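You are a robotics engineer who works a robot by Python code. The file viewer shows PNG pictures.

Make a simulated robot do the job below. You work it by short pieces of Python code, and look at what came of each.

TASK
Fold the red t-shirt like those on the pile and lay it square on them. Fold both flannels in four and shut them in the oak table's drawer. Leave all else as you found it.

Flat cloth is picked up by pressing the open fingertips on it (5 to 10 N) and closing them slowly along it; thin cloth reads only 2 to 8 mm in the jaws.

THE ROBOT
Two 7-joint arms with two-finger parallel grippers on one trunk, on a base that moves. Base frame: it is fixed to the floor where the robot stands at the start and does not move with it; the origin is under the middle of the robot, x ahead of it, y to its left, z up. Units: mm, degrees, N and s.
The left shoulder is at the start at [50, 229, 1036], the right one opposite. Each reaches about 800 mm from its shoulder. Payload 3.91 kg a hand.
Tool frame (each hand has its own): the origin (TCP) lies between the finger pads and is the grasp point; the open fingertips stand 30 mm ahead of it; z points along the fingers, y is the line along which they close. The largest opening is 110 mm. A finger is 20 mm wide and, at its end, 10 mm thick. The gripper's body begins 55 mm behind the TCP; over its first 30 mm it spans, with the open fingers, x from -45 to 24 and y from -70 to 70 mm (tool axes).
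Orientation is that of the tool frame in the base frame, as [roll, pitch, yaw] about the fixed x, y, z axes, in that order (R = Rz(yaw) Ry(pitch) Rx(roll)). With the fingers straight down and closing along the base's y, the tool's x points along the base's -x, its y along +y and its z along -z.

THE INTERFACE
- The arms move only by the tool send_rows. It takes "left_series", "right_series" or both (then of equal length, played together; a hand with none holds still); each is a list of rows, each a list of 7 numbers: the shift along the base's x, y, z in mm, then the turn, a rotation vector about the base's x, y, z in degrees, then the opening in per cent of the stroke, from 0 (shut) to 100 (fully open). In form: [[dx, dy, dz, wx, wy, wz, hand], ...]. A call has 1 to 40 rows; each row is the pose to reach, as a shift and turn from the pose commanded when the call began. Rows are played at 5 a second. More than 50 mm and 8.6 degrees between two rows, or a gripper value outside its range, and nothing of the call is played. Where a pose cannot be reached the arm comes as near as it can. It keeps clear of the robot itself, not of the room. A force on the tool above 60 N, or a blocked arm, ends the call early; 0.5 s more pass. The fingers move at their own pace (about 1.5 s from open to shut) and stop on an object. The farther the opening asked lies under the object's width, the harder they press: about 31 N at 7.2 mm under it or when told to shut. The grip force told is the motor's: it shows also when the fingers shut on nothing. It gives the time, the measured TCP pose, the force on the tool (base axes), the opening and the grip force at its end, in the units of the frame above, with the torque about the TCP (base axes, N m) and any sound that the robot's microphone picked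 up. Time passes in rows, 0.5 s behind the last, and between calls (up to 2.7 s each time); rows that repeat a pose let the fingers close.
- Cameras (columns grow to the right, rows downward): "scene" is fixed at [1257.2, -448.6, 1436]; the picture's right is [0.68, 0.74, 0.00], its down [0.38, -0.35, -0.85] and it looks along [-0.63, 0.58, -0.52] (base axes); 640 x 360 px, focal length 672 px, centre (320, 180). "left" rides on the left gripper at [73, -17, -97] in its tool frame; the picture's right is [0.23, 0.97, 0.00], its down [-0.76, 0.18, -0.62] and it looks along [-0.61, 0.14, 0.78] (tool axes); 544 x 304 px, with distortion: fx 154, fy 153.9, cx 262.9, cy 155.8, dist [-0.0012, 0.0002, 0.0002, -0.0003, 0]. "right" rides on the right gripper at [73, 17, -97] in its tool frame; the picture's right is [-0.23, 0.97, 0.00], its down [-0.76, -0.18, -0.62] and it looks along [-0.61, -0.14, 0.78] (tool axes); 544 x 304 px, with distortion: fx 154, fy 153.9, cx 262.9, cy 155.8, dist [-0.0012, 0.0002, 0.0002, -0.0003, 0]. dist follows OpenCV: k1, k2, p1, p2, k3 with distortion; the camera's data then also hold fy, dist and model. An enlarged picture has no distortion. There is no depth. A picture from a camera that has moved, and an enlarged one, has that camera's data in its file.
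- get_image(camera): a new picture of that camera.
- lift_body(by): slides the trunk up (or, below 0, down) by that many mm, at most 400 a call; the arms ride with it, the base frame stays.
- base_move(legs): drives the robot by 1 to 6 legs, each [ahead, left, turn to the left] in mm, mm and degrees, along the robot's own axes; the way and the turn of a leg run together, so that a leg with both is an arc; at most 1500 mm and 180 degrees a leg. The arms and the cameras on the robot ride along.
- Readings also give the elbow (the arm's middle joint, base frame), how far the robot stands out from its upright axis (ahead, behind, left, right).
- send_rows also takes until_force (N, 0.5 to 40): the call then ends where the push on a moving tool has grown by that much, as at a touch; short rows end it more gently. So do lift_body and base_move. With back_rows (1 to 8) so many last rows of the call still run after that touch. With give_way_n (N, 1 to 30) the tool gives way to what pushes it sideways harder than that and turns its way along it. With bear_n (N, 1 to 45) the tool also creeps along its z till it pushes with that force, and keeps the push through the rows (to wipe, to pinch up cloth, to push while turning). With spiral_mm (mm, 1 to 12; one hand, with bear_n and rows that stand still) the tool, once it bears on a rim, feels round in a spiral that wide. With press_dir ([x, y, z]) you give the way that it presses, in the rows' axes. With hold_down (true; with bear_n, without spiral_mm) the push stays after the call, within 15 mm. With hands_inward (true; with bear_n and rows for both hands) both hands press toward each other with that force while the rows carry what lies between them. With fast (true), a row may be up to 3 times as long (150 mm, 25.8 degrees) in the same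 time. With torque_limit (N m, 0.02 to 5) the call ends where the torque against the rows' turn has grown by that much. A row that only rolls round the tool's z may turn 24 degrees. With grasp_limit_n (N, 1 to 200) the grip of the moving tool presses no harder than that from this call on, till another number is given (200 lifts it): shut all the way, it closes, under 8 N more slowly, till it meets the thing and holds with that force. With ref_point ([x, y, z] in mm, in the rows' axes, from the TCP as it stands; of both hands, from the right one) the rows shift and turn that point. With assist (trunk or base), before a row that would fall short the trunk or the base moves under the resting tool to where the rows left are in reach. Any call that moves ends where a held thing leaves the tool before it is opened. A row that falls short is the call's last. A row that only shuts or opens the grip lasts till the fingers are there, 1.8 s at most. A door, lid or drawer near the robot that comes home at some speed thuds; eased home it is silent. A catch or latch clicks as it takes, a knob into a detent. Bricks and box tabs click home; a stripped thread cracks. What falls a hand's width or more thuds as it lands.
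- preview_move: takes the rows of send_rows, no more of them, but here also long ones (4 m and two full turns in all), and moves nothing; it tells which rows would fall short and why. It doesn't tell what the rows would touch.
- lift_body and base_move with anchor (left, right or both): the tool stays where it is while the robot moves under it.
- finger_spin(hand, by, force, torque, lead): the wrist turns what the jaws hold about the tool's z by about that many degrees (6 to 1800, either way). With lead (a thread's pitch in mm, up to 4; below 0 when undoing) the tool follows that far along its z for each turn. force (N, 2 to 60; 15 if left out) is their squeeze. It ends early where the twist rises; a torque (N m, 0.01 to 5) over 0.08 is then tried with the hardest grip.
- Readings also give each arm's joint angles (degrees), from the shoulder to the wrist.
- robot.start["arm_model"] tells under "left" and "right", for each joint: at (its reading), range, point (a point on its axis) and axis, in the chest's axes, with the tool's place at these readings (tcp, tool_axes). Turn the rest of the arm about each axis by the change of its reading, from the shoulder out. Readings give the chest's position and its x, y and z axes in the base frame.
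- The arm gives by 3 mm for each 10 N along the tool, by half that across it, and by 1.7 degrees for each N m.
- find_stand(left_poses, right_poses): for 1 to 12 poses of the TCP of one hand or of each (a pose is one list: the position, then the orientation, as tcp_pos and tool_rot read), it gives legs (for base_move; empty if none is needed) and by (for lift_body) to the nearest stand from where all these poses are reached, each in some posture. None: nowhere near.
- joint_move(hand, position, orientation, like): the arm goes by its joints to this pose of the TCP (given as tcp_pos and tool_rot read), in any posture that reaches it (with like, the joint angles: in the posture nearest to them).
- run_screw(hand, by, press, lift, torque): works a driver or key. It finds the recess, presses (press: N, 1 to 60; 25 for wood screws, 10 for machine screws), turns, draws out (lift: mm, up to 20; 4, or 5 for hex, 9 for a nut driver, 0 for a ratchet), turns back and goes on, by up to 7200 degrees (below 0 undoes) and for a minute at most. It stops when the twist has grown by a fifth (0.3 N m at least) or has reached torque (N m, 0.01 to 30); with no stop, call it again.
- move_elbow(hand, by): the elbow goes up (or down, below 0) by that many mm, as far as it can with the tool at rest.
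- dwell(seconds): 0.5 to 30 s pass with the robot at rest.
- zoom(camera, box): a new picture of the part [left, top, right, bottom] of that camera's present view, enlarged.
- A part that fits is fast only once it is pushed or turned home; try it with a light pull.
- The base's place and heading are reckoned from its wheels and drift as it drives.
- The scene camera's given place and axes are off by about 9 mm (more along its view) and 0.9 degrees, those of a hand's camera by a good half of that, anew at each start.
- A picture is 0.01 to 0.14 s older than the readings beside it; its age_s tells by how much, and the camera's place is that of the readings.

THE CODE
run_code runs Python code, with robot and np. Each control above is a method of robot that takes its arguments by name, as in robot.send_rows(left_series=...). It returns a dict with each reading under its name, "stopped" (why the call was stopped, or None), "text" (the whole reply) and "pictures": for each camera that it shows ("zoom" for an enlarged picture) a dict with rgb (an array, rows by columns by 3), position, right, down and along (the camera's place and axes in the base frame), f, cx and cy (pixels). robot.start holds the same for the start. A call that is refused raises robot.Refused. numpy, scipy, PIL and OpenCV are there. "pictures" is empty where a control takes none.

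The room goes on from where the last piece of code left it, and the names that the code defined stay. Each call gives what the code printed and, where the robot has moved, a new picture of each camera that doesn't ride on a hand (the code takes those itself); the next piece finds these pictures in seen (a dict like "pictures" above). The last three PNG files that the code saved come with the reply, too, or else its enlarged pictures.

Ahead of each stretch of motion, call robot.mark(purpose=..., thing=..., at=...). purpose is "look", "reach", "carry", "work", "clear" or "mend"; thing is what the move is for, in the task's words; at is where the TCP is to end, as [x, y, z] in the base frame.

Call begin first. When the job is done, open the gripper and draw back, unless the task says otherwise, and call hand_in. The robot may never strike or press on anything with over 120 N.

Request:
begin()

```text
The code runs in /workdir/runs/start0.
clock: 0.0
left_tcp_pos: [317.0, 330.1, 903.6]
left_tool_rot: [179.8, 0.0, 179.8]
left_ft_force: [0.0, 0.0, 0.0]
left_wrist_torque: [0.0, 0.0, 0.0]
left_width: 109.9
left_grasp_force: 0.0
left_joint angles: [95.5, 83.7, -83.1, 130.6, 98.5, -99.1, 47.5]
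left_elbow: [102.8, 535.0, 1044.1]
right_tcp_pos: [287.9, -28.5, 898.7]
right_tool_rot: [-179.9, 0.0, 179.8]
right_ft_force: [0.0, 0.0, 0.0]
right_wrist_torque: [0.0, 0.0, 0.0]
right_width: 109.9
right_grasp_force: 0.0
right_joint angles: [92.1, 20.8, -80.9, 125.3, -82.6, 97.0, -74.7]
right_elbow: [347.2, -320.9, 1050.0]
trunk travel left (down, up): [-256.0, 247.0]
robot x, y, heading: [0.8, -0.2, -0.1]
stands out: [400.0, 300.0, 600.0, 380.0]
chest position: [0.0, 0.1, 1036.5]
chest axes: [[1.0, 0.0, 0.0], [0.0, 1.0, 0.0], [0.0, 0.0, 1.0]]
at 0 s; pictures: scene
```

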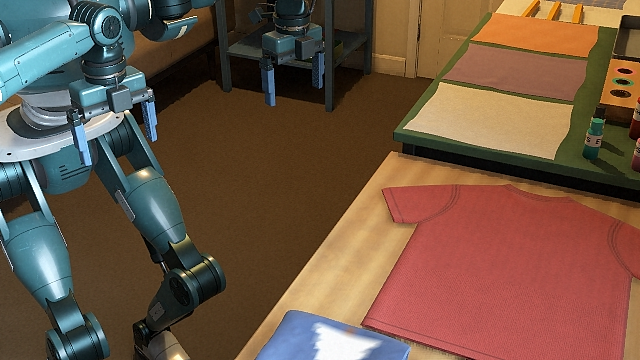

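```python
from PIL import Image
import json
print(robot.start.keys())
print(robot.start['arm_model'])
for c in ['scene','left','right']:
    r=robot.get_image(camera=c)
    p=r['pictures'][c]
    print(c,{k:v for k,v in p.items() if k!='rgb'})
    im=Image.fromarray(p['rgb']); im=im.resize((im.width*2,im.height*2),Image.LANCZOS); im.save(f'{c}0.png')
```

```text
dict_keys(['stopped', 'text', 'clock', 'left_tcp_pos', 'left_tool_rot', 'left_ft_force', 'left_wrist_torque', 'left_width', 'left_grasp_force', 'left_joint angles', 'left_elbow', 'right_tcp_pos', 'right_tool_rot', 'right_ft_force', 'right_wrist_torque', 'right_width', 'right_grasp_force', 'right_joint angles', 'right_elbow', 'trunk travel left (down, up)', 'robot x, y, heading', 'stands out', 'chest position', 'chest axes', 'pictures', 'arm_model'])
{'left': {'at': [95.52, 83.68, -83.13, 130.64, 98.5, -99.1, 47.49], 'range': [[-66.0, 170.0], [-23.0, 147.0], [-147.0, 147.0], [2.0, 144.0], [-164.0, 164.0], [-115.0, 115.0], [-172.0, 172.0]], 'point': [[50.0, 164.6, 0.0], [50.0, 229.0, 0.0], [60.2, 321.4, 1.0], [103.4, 534.9, 7.6], [181.5, 478.5, 25.4], [317.3, 329.5, 57.1], [317.2, 329.7, 2.1]], 'axis': [[0.0, -1.0, 0.0], [-0.0962, 0.0, 0.9954], [-0.1095, -0.9939, -0.0106], [0.2138, -0.0132, -0.9768], [-0.6652, 0.7303, -0.1555], [-0.7391, -0.6736, -0.0015], [0.0008, -0.003, 1.0]], 'slides': [False, False, False, False, False, False, False], 'tcp': [317.1, 330.1, -132.9], 'tool_axes': [[-1.0, 0.0029, 0.0008], [0.0029, 1.0, 0.003], [-0.0008, 0.003, -1.0]]}, 'right': {'at': [92.08, 20.79, -80.9, 125.31, -82.61, 96.98, -74.72], 'range': [[-66.0, 170.0], [-23.0, 147.0], [-147.0, 147.0], [2.0, 144.0], [-164.0, 164.0], [-115.0, 115.0], [-172.0, 172.0]], 'point': [[50.0, -164.6, 0.0], [50.0, -229.0, 0.0], [136.9, -262.0, 3.2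], [346.5, -320.6, 14.0], [340.9, -223.7, 28.0], [288.1, -28.2, 52.4], [288.0, -28.3, -2.6]], 'axis': [[0.0, -1.0, 0.0], [0.0364, 0.0, -0.9993], [0.9343, -0.3549, 0.034], [-0.092, -0.1479, 0.9847], [-0.2589, 0.9584, 0.1198], [-0.9653, -0.261, 0.0013], [-0.0008, -0.002, -1.0]], 'slides': [False, False, False, False, False, False, False], 'tcp': [287.9, -28.5, -137.6], 'tool_axes': [[-1.0, 0.0026, 0.0008], [0.0026, 1.0, -0.002], [-0.0008, -0.002, -1.0]]}}
scene {'position': array([1257.2, -448.6, 1436. ]), 'right': array([0.6772, 0.7358, 0.    ]), 'down': array([ 0.3831, -0.3526, -0.8538]), 'along': array([-0.6282,  0.5782, -0.5206]), 'f': 671.8, 'cx': 320.0, 'cy': 180.0, 'age_s': 0.025}
left {'position': array([ 244.3,  313.4, 1000.9]), 'right': array([-0.2242,  0.9745,  0.0033]), 'down': array([0.7613, 0.1731, 0.625 ]), 'along': array([ 0.6084,  0.1426, -0.7807]), 'f': 154.0, 'cx': 262.9, 'cy': 155.8, 'fy': 153.9, 'dist': array([-0.0012,  0.0002,  0.0002, -0.0003,  0.    ]), 'model': 'radial', 'age_s': 0.051}
right {'position': array([215.3, -10.6, 995.8]), 'right': array([ 2.302e-01,  9.731e-01, -9.000e-04]), 'down': array([ 0.7603, -0.1793,  0.6244]), 'along': array([ 0.6074, -0.1443, -0.7811]), 'f': 154.0, 'cx': 262.9, 'cy': 155.8, 'fy': 153.9, 'dist': array([-0.0012,  0.0002,  0.0002, -0.0003,  0.    ]), 'model': 'radial', 'age_s': 0.025}
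at 0 s; pictures: scene0.png, left0.png, right0.png
```

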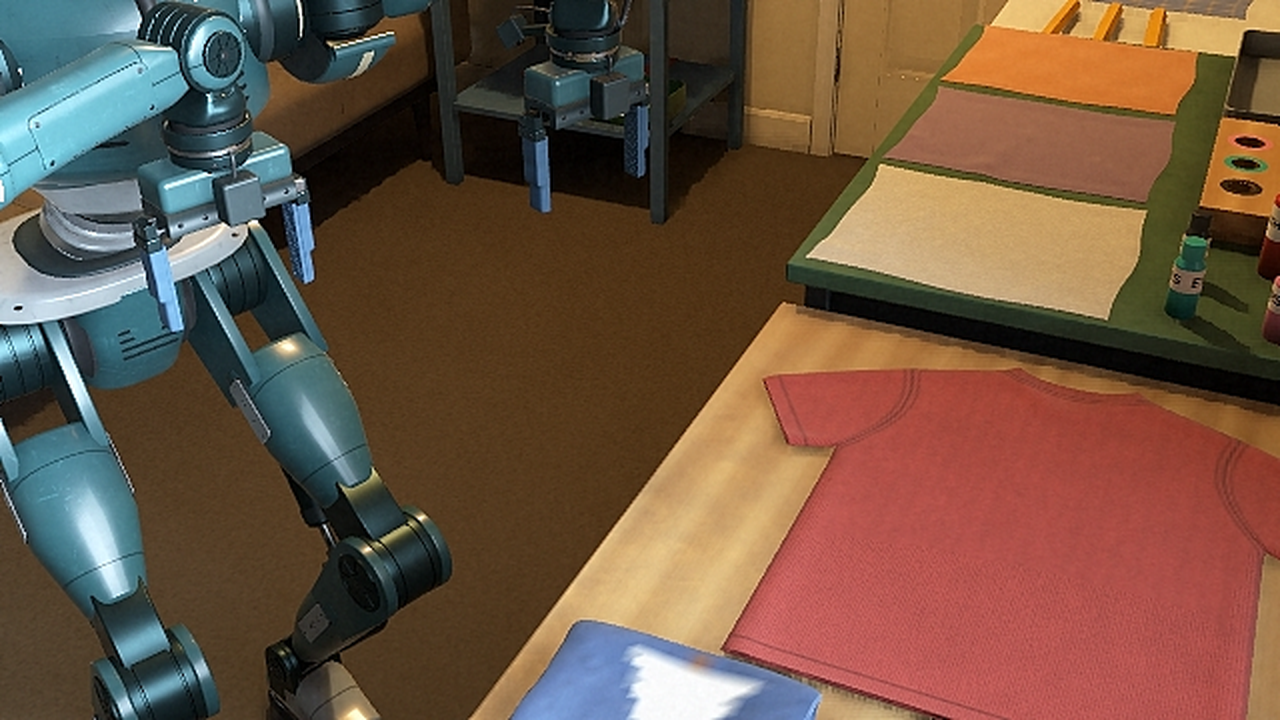

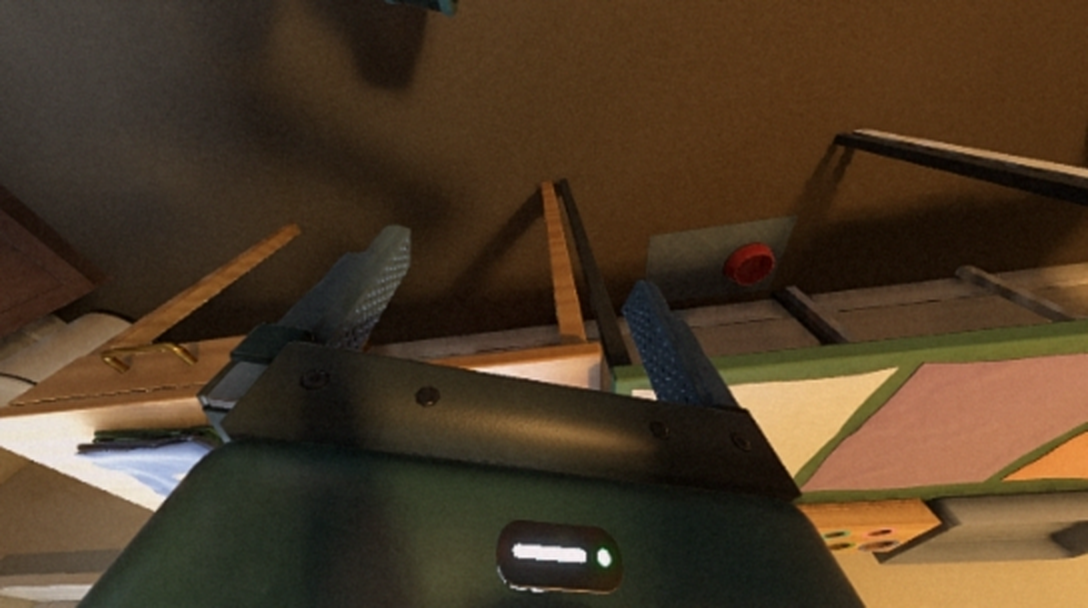

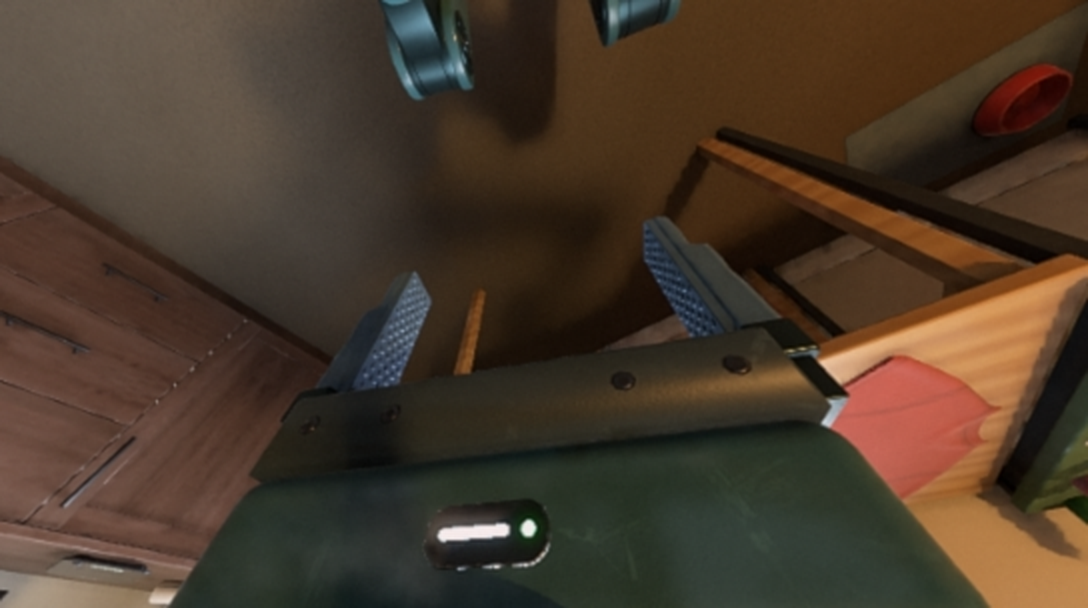

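```python
import cv2
def save(p,name,scale=1,rot=False):
    im=Image.fromarray(p['rgb'])
    if scale!=1: im=im.resize((int(im.width*scale),int(im.height*scale)),Image.LANCZOS)
    if rot: im=im.rotate(180)
    im.save(name)
def zoom(cam,box,name,rot=False):
    r=robot.zoom(camera=cam,box=box); p=r['pictures']['zoom']
    save(p,name,rot=rot); return p
P0={c:robot.get_image(camera=c)['pictures'][c] for c in ['scene','left','right']}
z1=zoom('left',[0,130,180,304],'a.png',True)
z2=zoom('left',[290,140,544,304],'b.png',True)
z3=zoom('scene',[380,0,640,200],'c.png')
print({k:v for k,v in z1.items() if k!='rgb'}, z1['rgb'].shape, z2['rgb'].shape,z3['rgb'].shape)
```

```text
{'position': array([ 244.3,  313.4, 1000.9]), 'right': array([-0.2242,  0.9745,  0.0033]), 'down': array([0.7613, 0.1731, 0.625 ]), 'along': array([ 0.6084,  0.1426, -0.7807]), 'f': 271.4, 'cx': 499.7, 'cy': 45.6, 'age_s': 0.051} (307, 544, 3) (307, 544, 3) (360, 640, 3)
at 0 s; pictures: a.png, b.png, c.png
```

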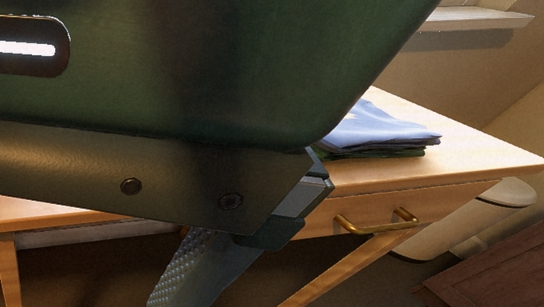

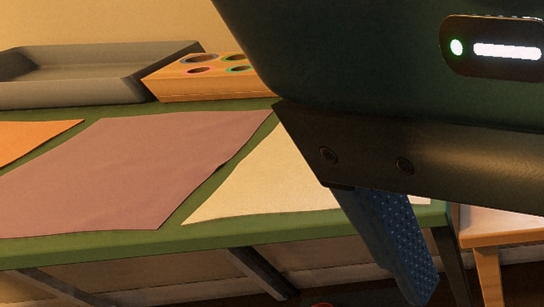

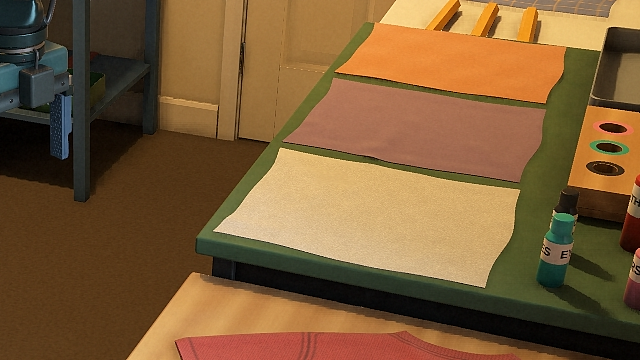

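```python
z1=zoom('scene',[400,70,580,170],'a.png')
z2=zoom('scene',[430,30,600,125],'b.png')
z3=zoom('scene',[460,0,620,90],'c.png')
for n,z in zip('abc',[z1,z2,z3]): save(z,n+'.png',2)
```

```text
at 0 s; pictures: a.png, b.png, c.png
```

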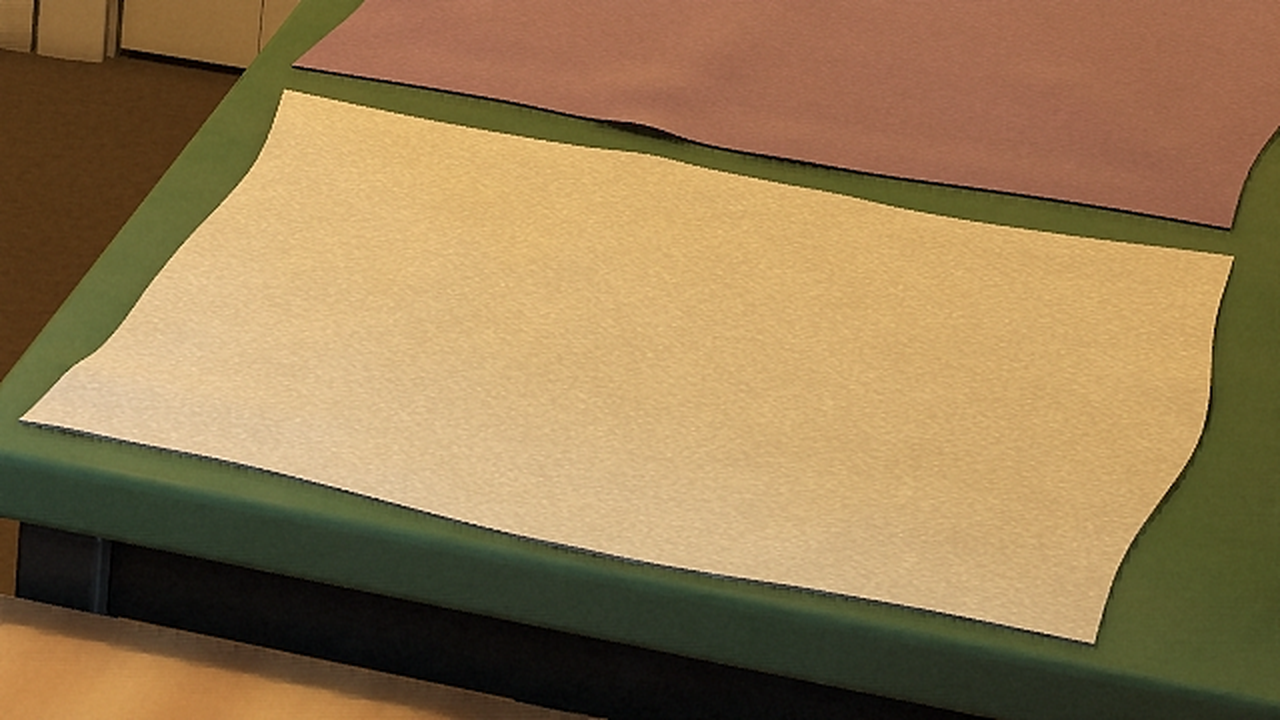

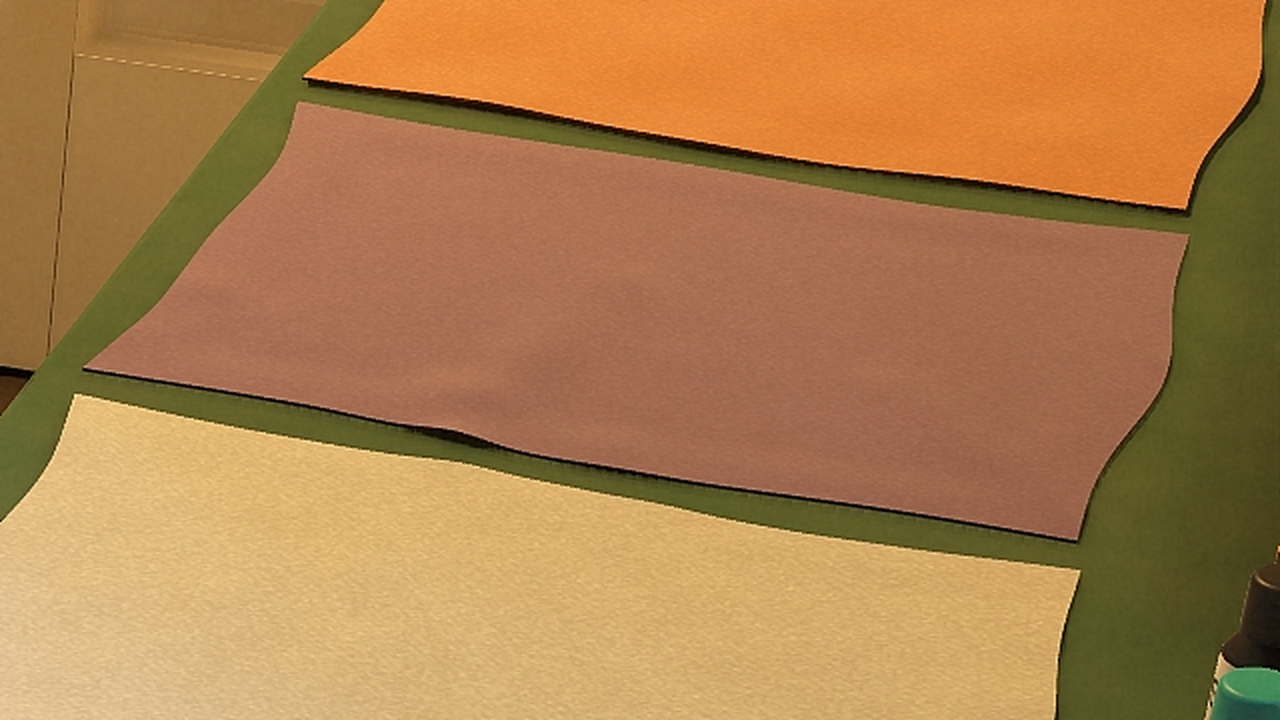

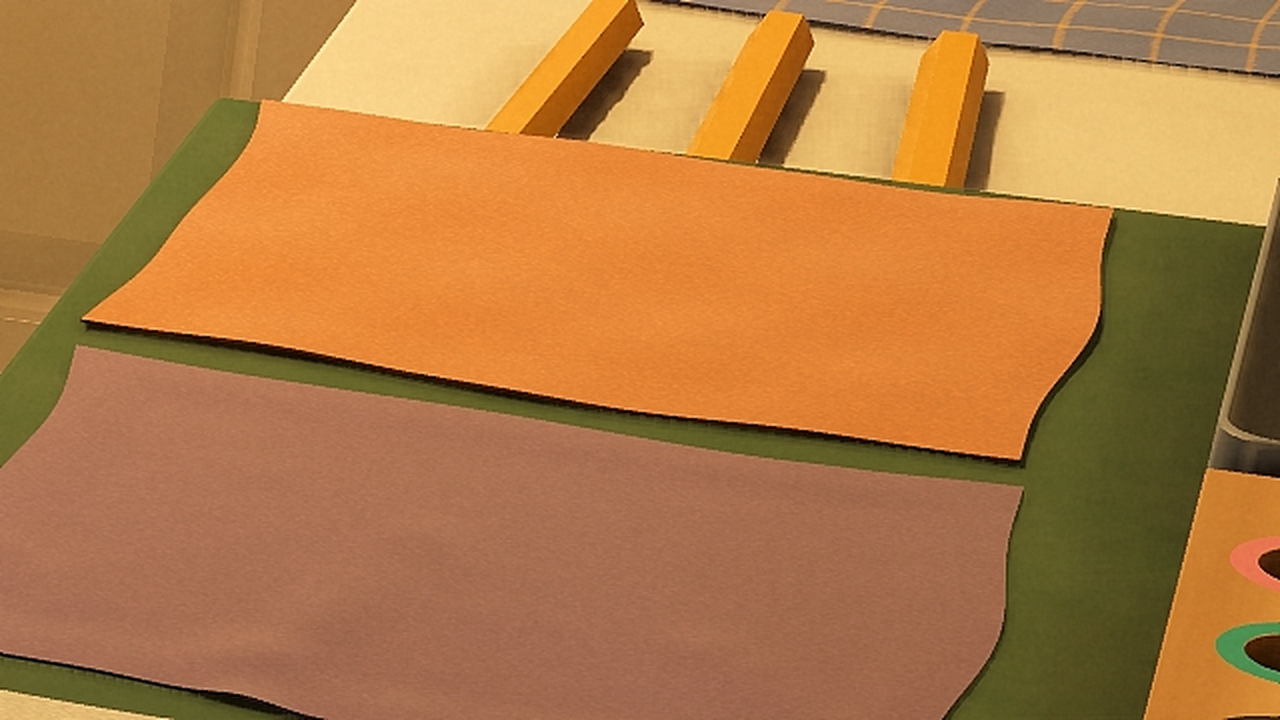

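```python
def ray(p,u,v):
    x=(u-p['cx'])/p['f']; y=(v-p['cy'])/p.get('fy',p['f'])
    if 'dist' in p:
        K=np.array([[p['f'],0,p['cx']],[0,p['fy'],p['cy']],[0,0,1.]])
        x,y=cv2.undistortPoints(np.array([[[u,v]]],float),K,np.array(p['dist']))[0,0]
    d=np.array(p['along'])+x*np.array(p['right'])+y*np.array(p['down'])
    return np.array(p['position'],float),d/np.linalg.norm(d)
def onz(p,u,v,z):
    o,d=ray(p,u,v); return o+d*(z-o[2])/d[2]
def tri(*obs):
    A=np.zeros((3,3));b=np.zeros(3);rs=[]
    for p,u,v in obs:
        o,d=ray(p,u,v);M=np.eye(3)-np.outer(d,d);A+=M;b+=M@o;rs.append((o,M))
    X=np.linalg.solve(A,b); return X.round(1),[round(float(np.linalg.norm(M@(X-o))),1) for o,M in rs]
def proj(p,X):
    X=np.atleast_2d(np.array(X,float))-p['position']
    z=X@p['along'];x=X@p['right']/z;y=X@p['down']/z
    if 'dist' in p:
        k1,k2,p1,p2,k3=p['dist'];r2=x*x+y*y;s=1+k1*r2+k2*r2*r2
        x,y=x*s+2*p1*x*y+p2*(r2+2*x*x),y*s+p1*(r2+2*y*y)+2*p2*x*y
    u=p['cx']+p['f']*x;v=p['cy']+p.get('fy',p['f'])*y
    u[z<=0]=-1e4
    return np.c_[u,v]
def ortho(p,z,xr,yr,s=1.0):
    # top view: up=+x, left=+y ; s px per mm
    xs=np.arange(xr[1],xr[0],-1/s);ys=np.arange(yr[1],yr[0],-1/s)
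    Y,X=np.meshgrid(ys,xs);uv=proj(p,np.c_[X.ravel(),Y.ravel(),np.full(X.size,z)])
    uv=np.clip(uv,-1e4,1e4)
    im=cv2.remap(p['rgb'],uv[:,0].reshape(X.shape).astype(np.float32),uv[:,1].reshape(X.shape).astype(np.float32),cv2.INTER_CUBIC)
    return im
def grid(im,xr,yr,s=1.0,step=100):
    im=im.copy()
    for x in range(int(np.ceil(xr[0]/step))*step,int(xr[1])+1,step):
        v=int(round((xr[1]-x)*s));o=im.copy();cv2.line(o,(0,v),(im.shape[1],v),(0,255,255),1);im=cv2.addWeighted(o,.35,im,.65,0);cv2.putText(im,str(x),(2,v-2),0,.4,(255,255,255),1)
    for y in range(int(np.ceil(yr[0]/step))*step,int(yr[1])+1,step):
        u=int(round((yr[1]-y)*s));o=im.copy();cv2.line(o,(u,0),(u,im.shape[0]),(0,255,255),1);im=cv2.addWeighted(o,.35,im,.65,0);cv2.putText(im,str(y),(u+2,12),0,.4,(255,255,255),1)
    return im
def top(p,z,xr,yr,name,s=1.0,step=100):
    im=grid(ortho(p,z,xr,yr,s),xr,yr,s,step);Image.fromarray(im).save(name);return im
S,L,R=P0['scene'],P0['left'],P0['right']
print('oak corner',tri((S,391,152),(R,541.5,128),(L,300,171)))
print('green corner',tri((S,394,132),(L,307,184)))
print('cream far-left front corner',tri((S,440.5,82.5),(L,448.5,184)))
print('mauve',tri((S,442,79),(L,461,182)))
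print('sleeve',tri((S,395,222),(R,446,177.5)))
```

```text
oak corner (array([467. , 461. , 753.1]), [20.5, 11.3, 10.1])
green corner (array([465.4, 468.5, 801.1]), [16.5, 16.5])
cream far-left front corner (array([387.3, 724.5, 812.1]), [11.3, 11.3])
mauve (array([377.2, 742.9, 812.1]), [11.4, 11.4])
sleeve (array([592.5, 359.5, 723.5]), [10.6, 10.6])
at 0 s; pictures: none, as the robot has not moved
```

```python
top(S,740,(300,1200),(-400,700),'a.png')
top(S,810,(0,1000),(300,1700),'b.png',0.8)
```

```text
at 0 s; pictures: a.png, b.png
```

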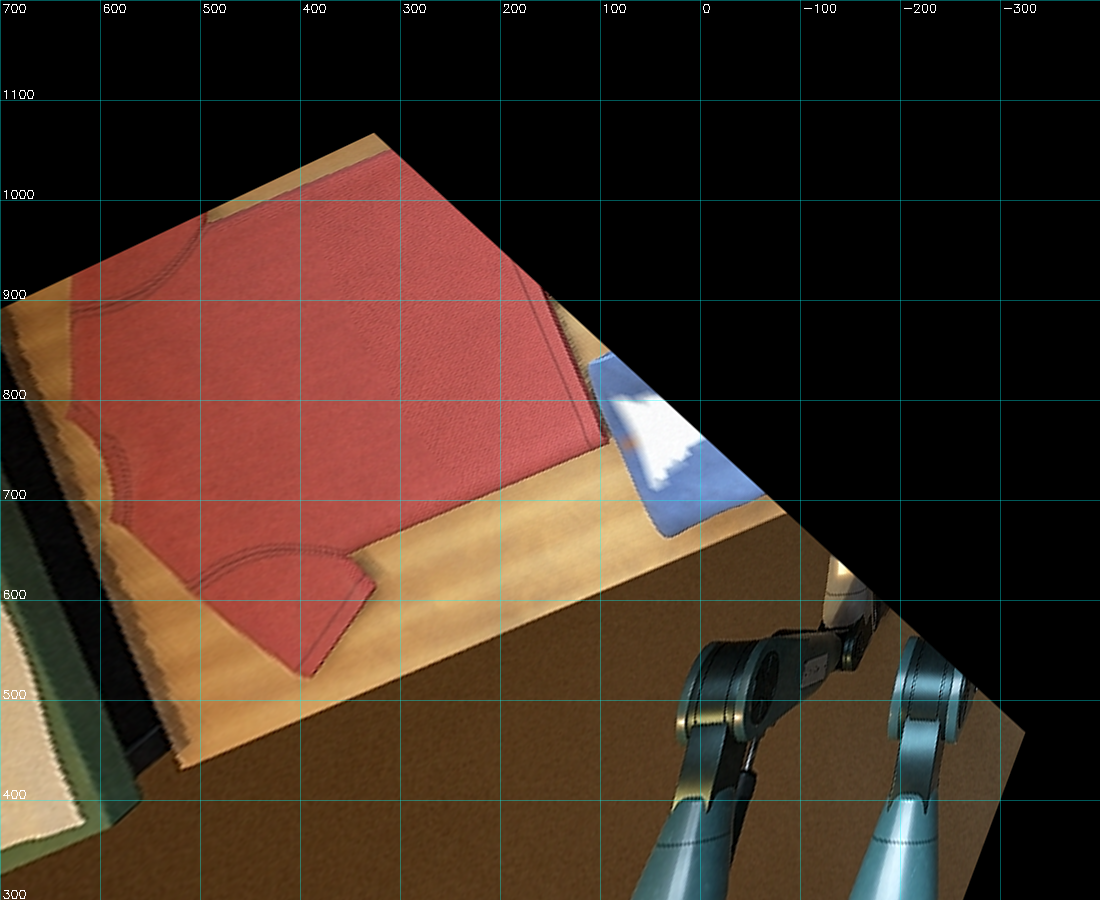

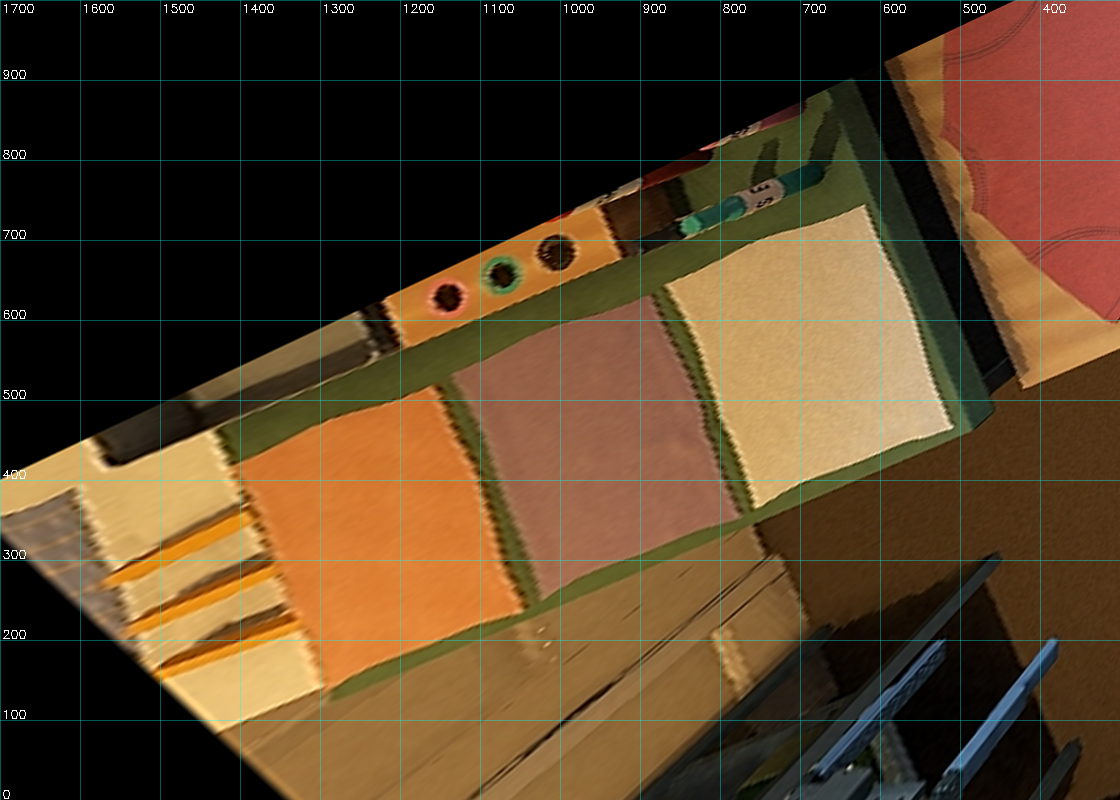

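```python
from scipy.spatial.transform import Rotation as Rot, Slerp
ST={'r':robot.start}
def upd(r):
    if 'left_tcp_pos' in r: ST['r']=r
    return r
def pose(h):
    r=ST['r'];return np.array(r[h+'_tcp_pos'],float),Rot.from_euler('xyz',r[h+'_tool_rot'],degrees=True)
DOWN=Rot.from_matrix(np.diag([-1.,1,-1]))
def ori(yaw=0,tilt=0,side=0):
    # fingers down; tilt>0: fingers point ahead (along yaw); side>0: fingers point to the left
    return Rot.from_euler('z',yaw,degrees=True)*Rot.from_euler('y',-tilt,degrees=True)*Rot.from_euler('x',side,degrees=True)*DOWN
GR={'left':100.,'right':100.}
def show(r):
    print('t',r.get('clock'),'stopped:',r['stopped'])
    for h in ['left','right']:
        print(h,r[h+'_tcp_pos'],r[h+'_tool_rot'],'F',r[h+'_ft_force'],'w',r[h+'_width'],'g',r[h+'_grasp_force'],'q',r[h+'_joint angles'],'el',r[h+'_elbow'])
    print('base',r['robot x, y, heading'],'chest',r['chest position'],'out',r['stands out'])
    known=('clock','left_','right_','trunk travel','robot x','stands out','chest ')
    for l in r['text'].split('\n'):
        if not l.startswith(known): print('  >',l)
def dense(h,wps,start=None):
    p,q=start or pose(h);g=GR[h];P=[p];Q=[q];G=[g]
    for w in wps:
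        P.append(np.array(w[0],float) if w[0] is not None else P[-1]);Q.append(w[1] if len(w)>1 and w[1] is not None else Q[-1]);G.append(w[2] if len(w)>2 and w[2] is not None else G[-1])
    return P,Q,G
def mkrows(left=None,right=None,step=40,ang=7.5,starts={}):
    D={h:dense(h,w,starts.get(h)) for h,w in (('left',left),('right',right)) if w is not None}
    n=len(next(iter(D.values()))[0]);out={h:[] for h in D}
    steps=step if hasattr(step,'__len__') else [step]*(n-1)
    for i in range(1,n):
        k=1
        for P,Q,G in D.values():
            k=max(k,int(np.ceil(np.linalg.norm(P[i]-P[i-1])/steps[i-1]-1e-6)),int(np.ceil(np.degrees((Q[i]*Q[i-1].inv()).magnitude())/ang-1e-6)))
        for h,(P,Q,G) in D.items():
            rv=(Q[i]*Q[i-1].inv()).as_rotvec()
            for j in range(1,k+1):
                t=j/k;p=P[i-1]+(P[i]-P[i-1])*t;q=Rot.from_rotvec(rv*t)*Q[i-1]
                out[h].append([*map(float,p-P[0]),*map(float,(q*Q[0].inv()).as_rotvec(degrees=True)),float(G[i-1]+(G[i]-G[i-1])*t)])
    return {h+'_series':v for h,v in out.items()}
def prev(**k):
    rows=mkrows(**k);r=robot.preview_move(**rows);print(len(next(iter(rows.values()))),'rows:',r['text']);return r
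def go(left=None,right=None,step=40,ang=7.5,quiet=False,starts={},**kw):
    rows=mkrows(left,right,step,ang,starts)
    r=upd(robot.send_rows(**rows,**kw))
    for k,v in rows.items(): GR[k[:-7]]=v[-1][6]
    if not quiet: show(r)
    return r
def pic(c):
    return robot.get_image(camera=c)['pictures'][c]
lw=[([330,400,1200],ori(55,42))];rw=[([380,-130,1200],ori(15,30))]
prev(left=lw,right=rw)
```

```text
10 rows: left hand would fall short: row 8, 9, 10 (row 8: joint 1, 6 at its end (1 is at the shoulder); short by 9.0 mm and 2.0 degrees; another posture of the arm reaches the last pose; with assist the robot looks for a place from which the rows are in reach)
at 0 s; pictures: scene
```

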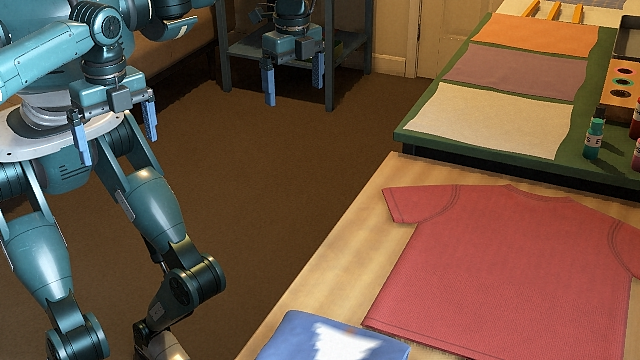

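```python
for lw in ([([400,480,1100],ori(55,42))],[([380,500,1080],ori(60,45))],[([420,450,1120],ori(50,45))]):
    prev(left=lw,right=[([480,-100,1100],ori(15,28))])
```

```text
10 rows: every row is in reach
10 rows: every row is in reach
9 rows: every row is in reach
at 0 s; pictures: scene
```

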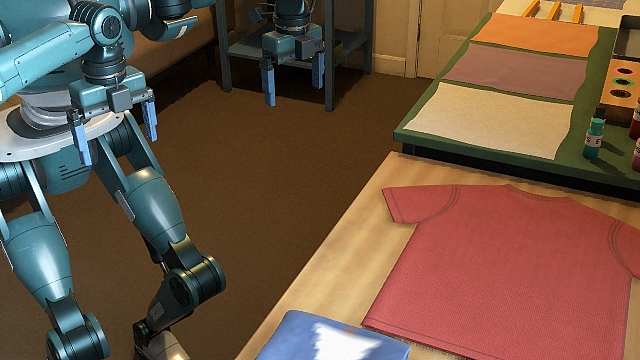

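```python
lw=[([400,520,1200],ori(62,40))];rw=[([500,-110,1170],ori(20,25))]
r=prev(left=lw,right=rw)
if 'every row' in r['text']:
    robot.mark(purpose='look',thing='flannels, red t-shirt and pile',at=[400,520,1200])
    go(left=lw,right=rw)
    L1=pic('left');R1=pic('right');S1=pic('scene')
    save(L1,'a.png',2.4,True);save(R1,'b.png',2.4,True)
```

```text
10 rows: every row is in reach
t 2.6 stopped: None
left [400.2, 519.7, 1200.3] [179.9, 40.0, -117.8] F [-0.9, -0.3, -0.2] w 109.9 g 0.2 q [156.2, 64.7, -116.6, 88.7, 72.3, -114.8, 64.9] el [118.0, 502.0, 1168.1]
right [499.9, -110.4, 1170.2] [-180.0, 24.8, -159.7] F [-0.9, -0.2, -0.5] w 109.9 g 0.0 q [120.2, 27.6, -75.8, 80.0, -81.9, 101.2, -143.7] el [293.1, -355.9, 1183.0]
base [0.8, -0.2, -0.1] chest [0.0, 0.1, 1036.0] out [540.0, 300.0, 570.0, 430.0]
  > left joints allow a turn about the tool's z of: [230.0, -100.0]
  > right joints allow a turn about the tool's z of: [320.0, -20.0]
at 3 s; pictures: scene, a.png, b.png
```

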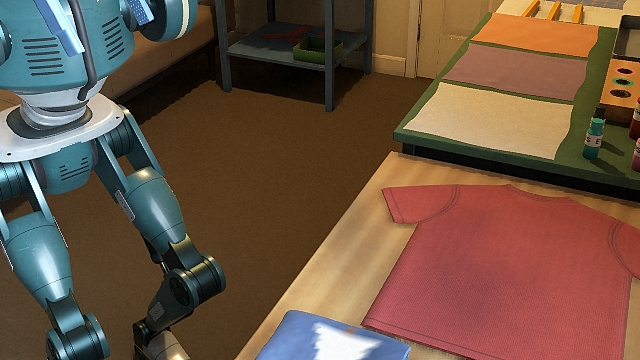

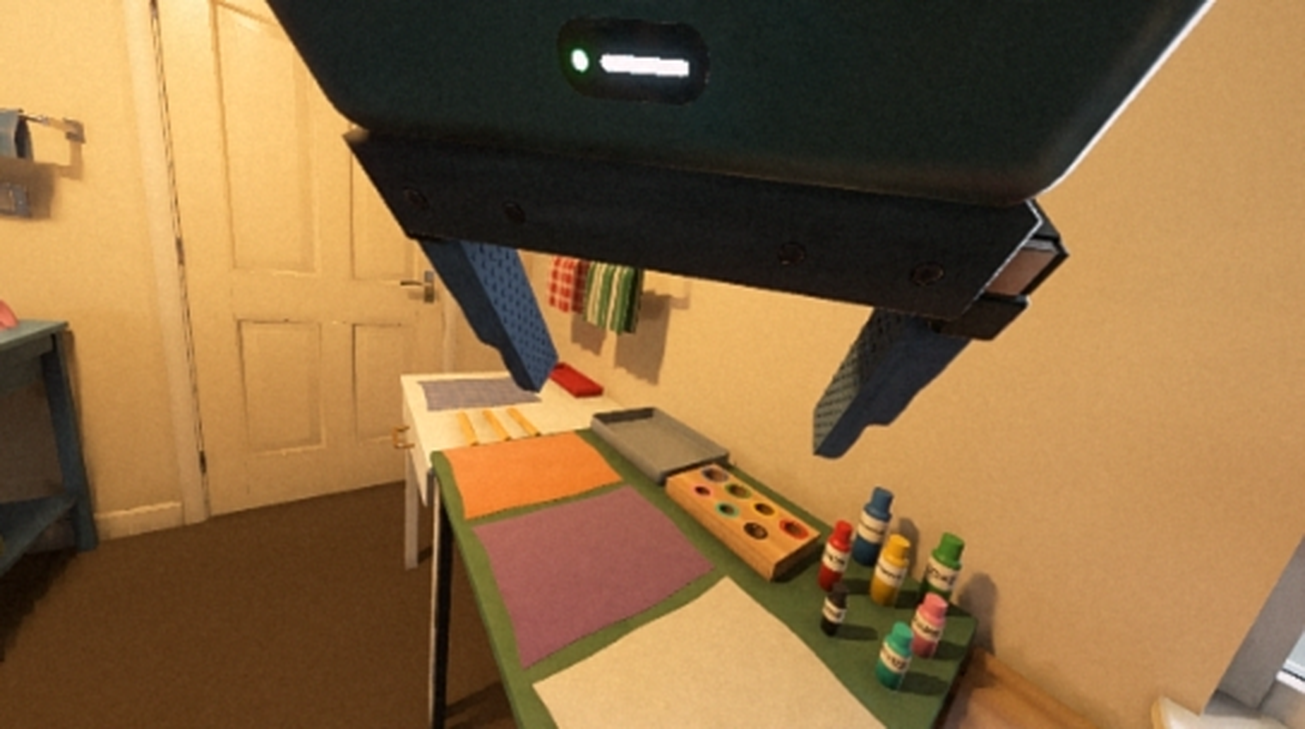

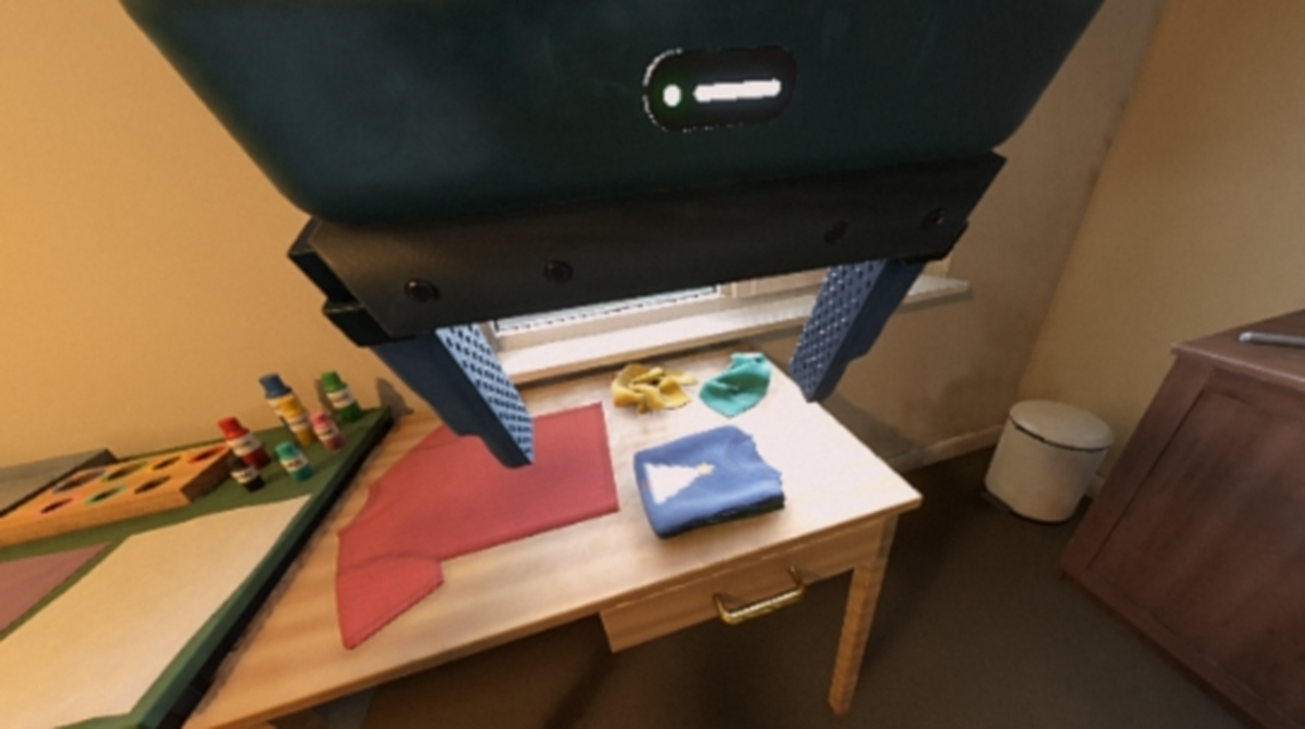

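```python
def rb(x0,y0,x1,y1,s=2.4): # box in rotated scaled picture -> camera box
    return [544-x1/s,304-y1/s,544-x0/s,304-y0/s]
z1=zoom('right',rb(580,320,810,450),'a.png',True);save(z1,'a.png',2,True)
z2=zoom('right',rb(590,410,830,550),'b.png',True);save(z2,'b.png',2,True)
z3=zoom('scene',[240,260,420,360],'c.png');save(z3,'c.png',2)
```

```text
at 3 s; pictures: a.png, b.png, c.png
```

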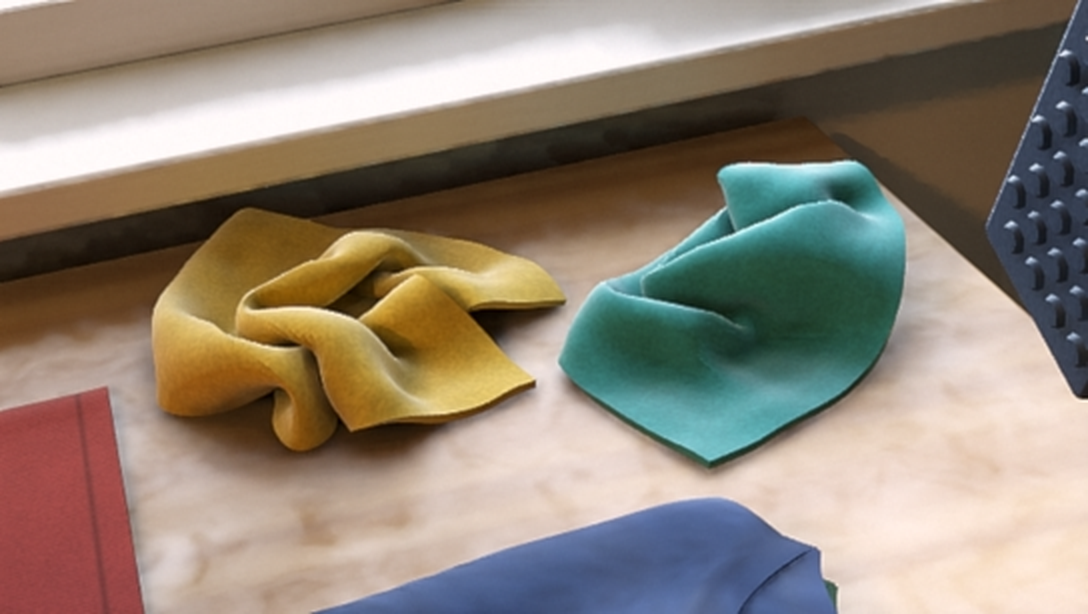

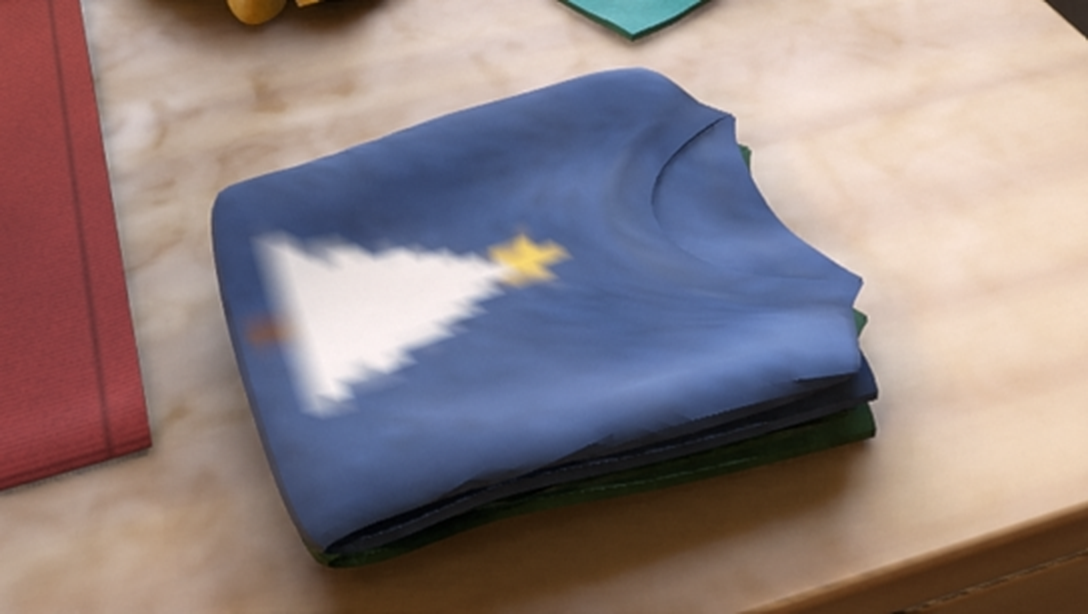

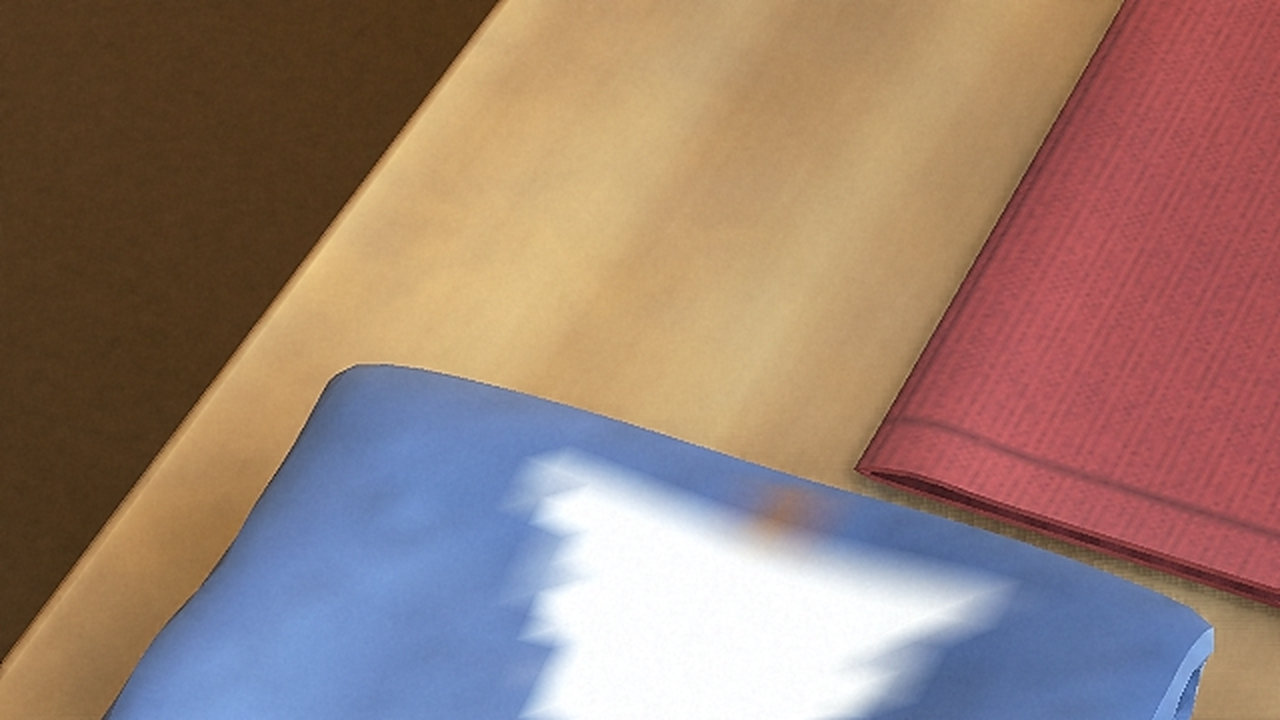

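```python
zA=zoom('right',rb(300,330,940,690),'a.png',True);save(zA,'a.png',2,True)
top(zA,740,(400,1400),(-500,700),'b.png')
zB=zoom('right',rb(560,470,950,700),'c.png',True);save(zB,'c.png',2,True)
```

```text
at 3 s; pictures: a.png, b.png, c.png
```

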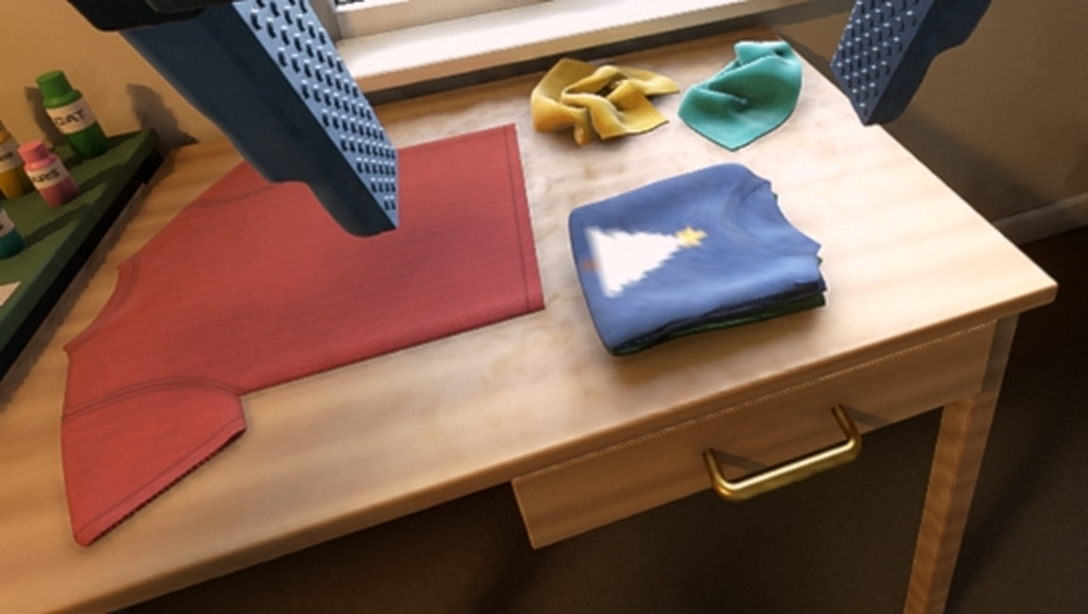

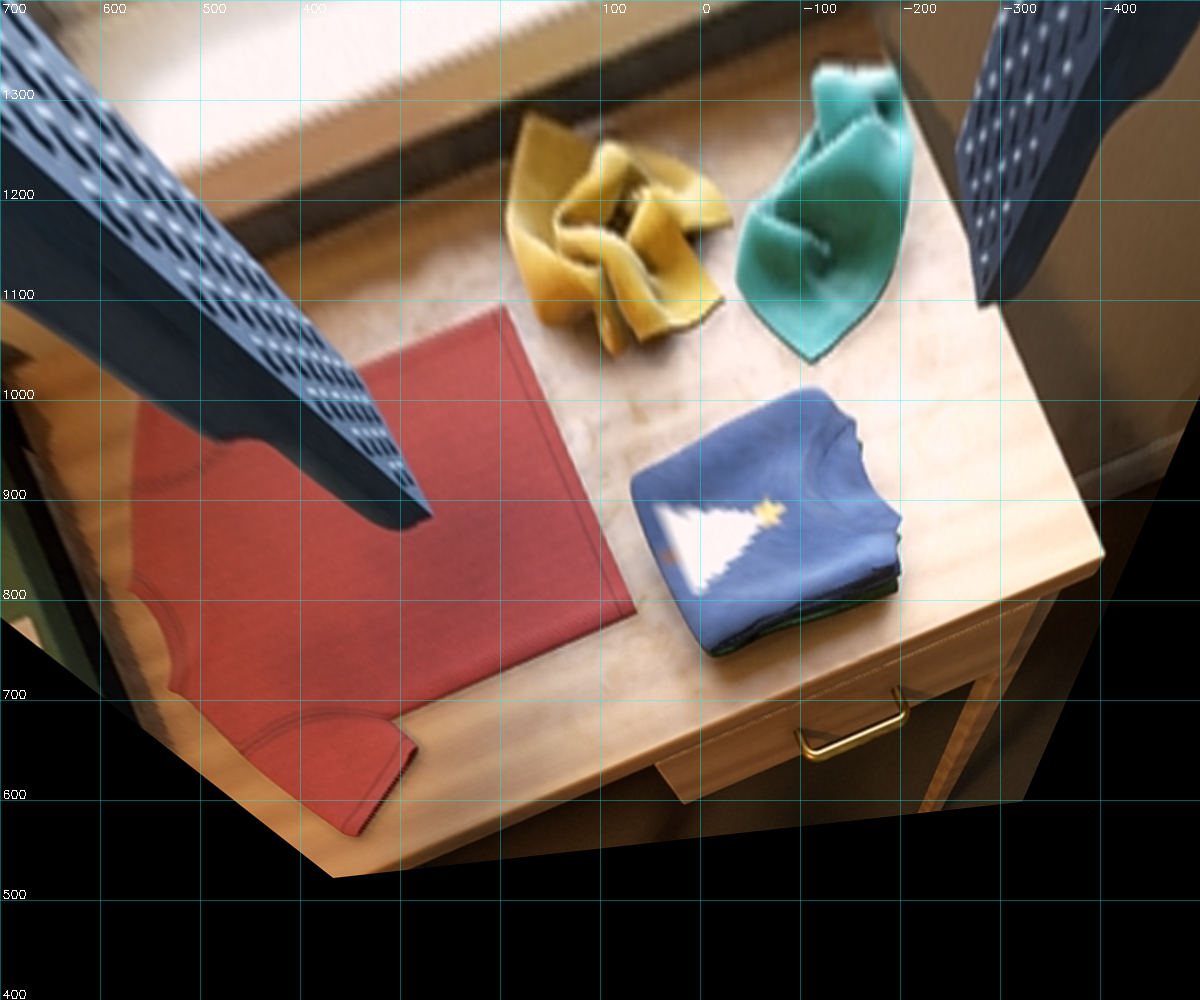

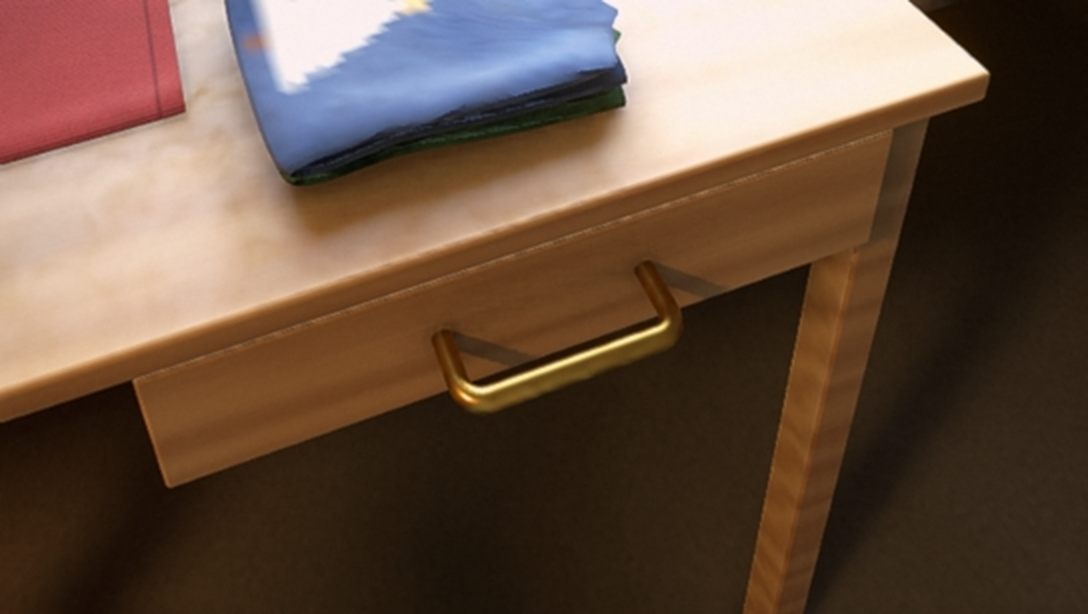

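```python
def rz(p,U,V,s=2):
    H,W=p['rgb'].shape[:2];return (p,W-U/s,H-V/s)
def sz(p,U,V,s=2): return (p,U/s,V/s)
zS=zoom('scene',[340,130,520,250],'a.png');save(zS,'a.png',2)
print('hem near',tri(rz(zA,544,308),sz(z3,857,469)))
print('sleeve tip',tri(rz(zA,80,546),(S,382.3,189)))
print('sleeve low',tri(rz(zA,246,426),(S,394.7,221.5),(R,446,177.5)))
print('collar near',tri(rz(zA,64,348),(S,508,184.5)))
print('collar far',tri(rz(zA,118,267),(S,570,197)))
print('tree trunk',tri(rz(z2,268,330),sz(z3,785,515)))
print('table FR corner',tri(rz(zB,989,72),(L,0,205)))
save(zoom('left',[0,0,200,150],'b.png',True),'b.png',2,True)
```

```text
hem near (array([775.9,  64.5, 762.6]), [7.6, 7.6])
sleeve tip (array([559.2, 341.1, 765.9]), [12.0, 12.0])
sleeve low (array([621.5, 328.5, 734. ]), [52.7, 9.2, 47.8])
collar near (array([706.6, 528.9, 760.6]), [14.4, 14.4])
collar far (array([807.9, 574.7, 758.8]), [16.1, 16.1])
tree trunk (array([798.8,  20.7, 795.8]), [7.2, 7.2])
table FR corner (array([ 871.1, -423.9,  707.2]), [5.2, 5.2])
at 3 s; pictures: a.png, b.png
```

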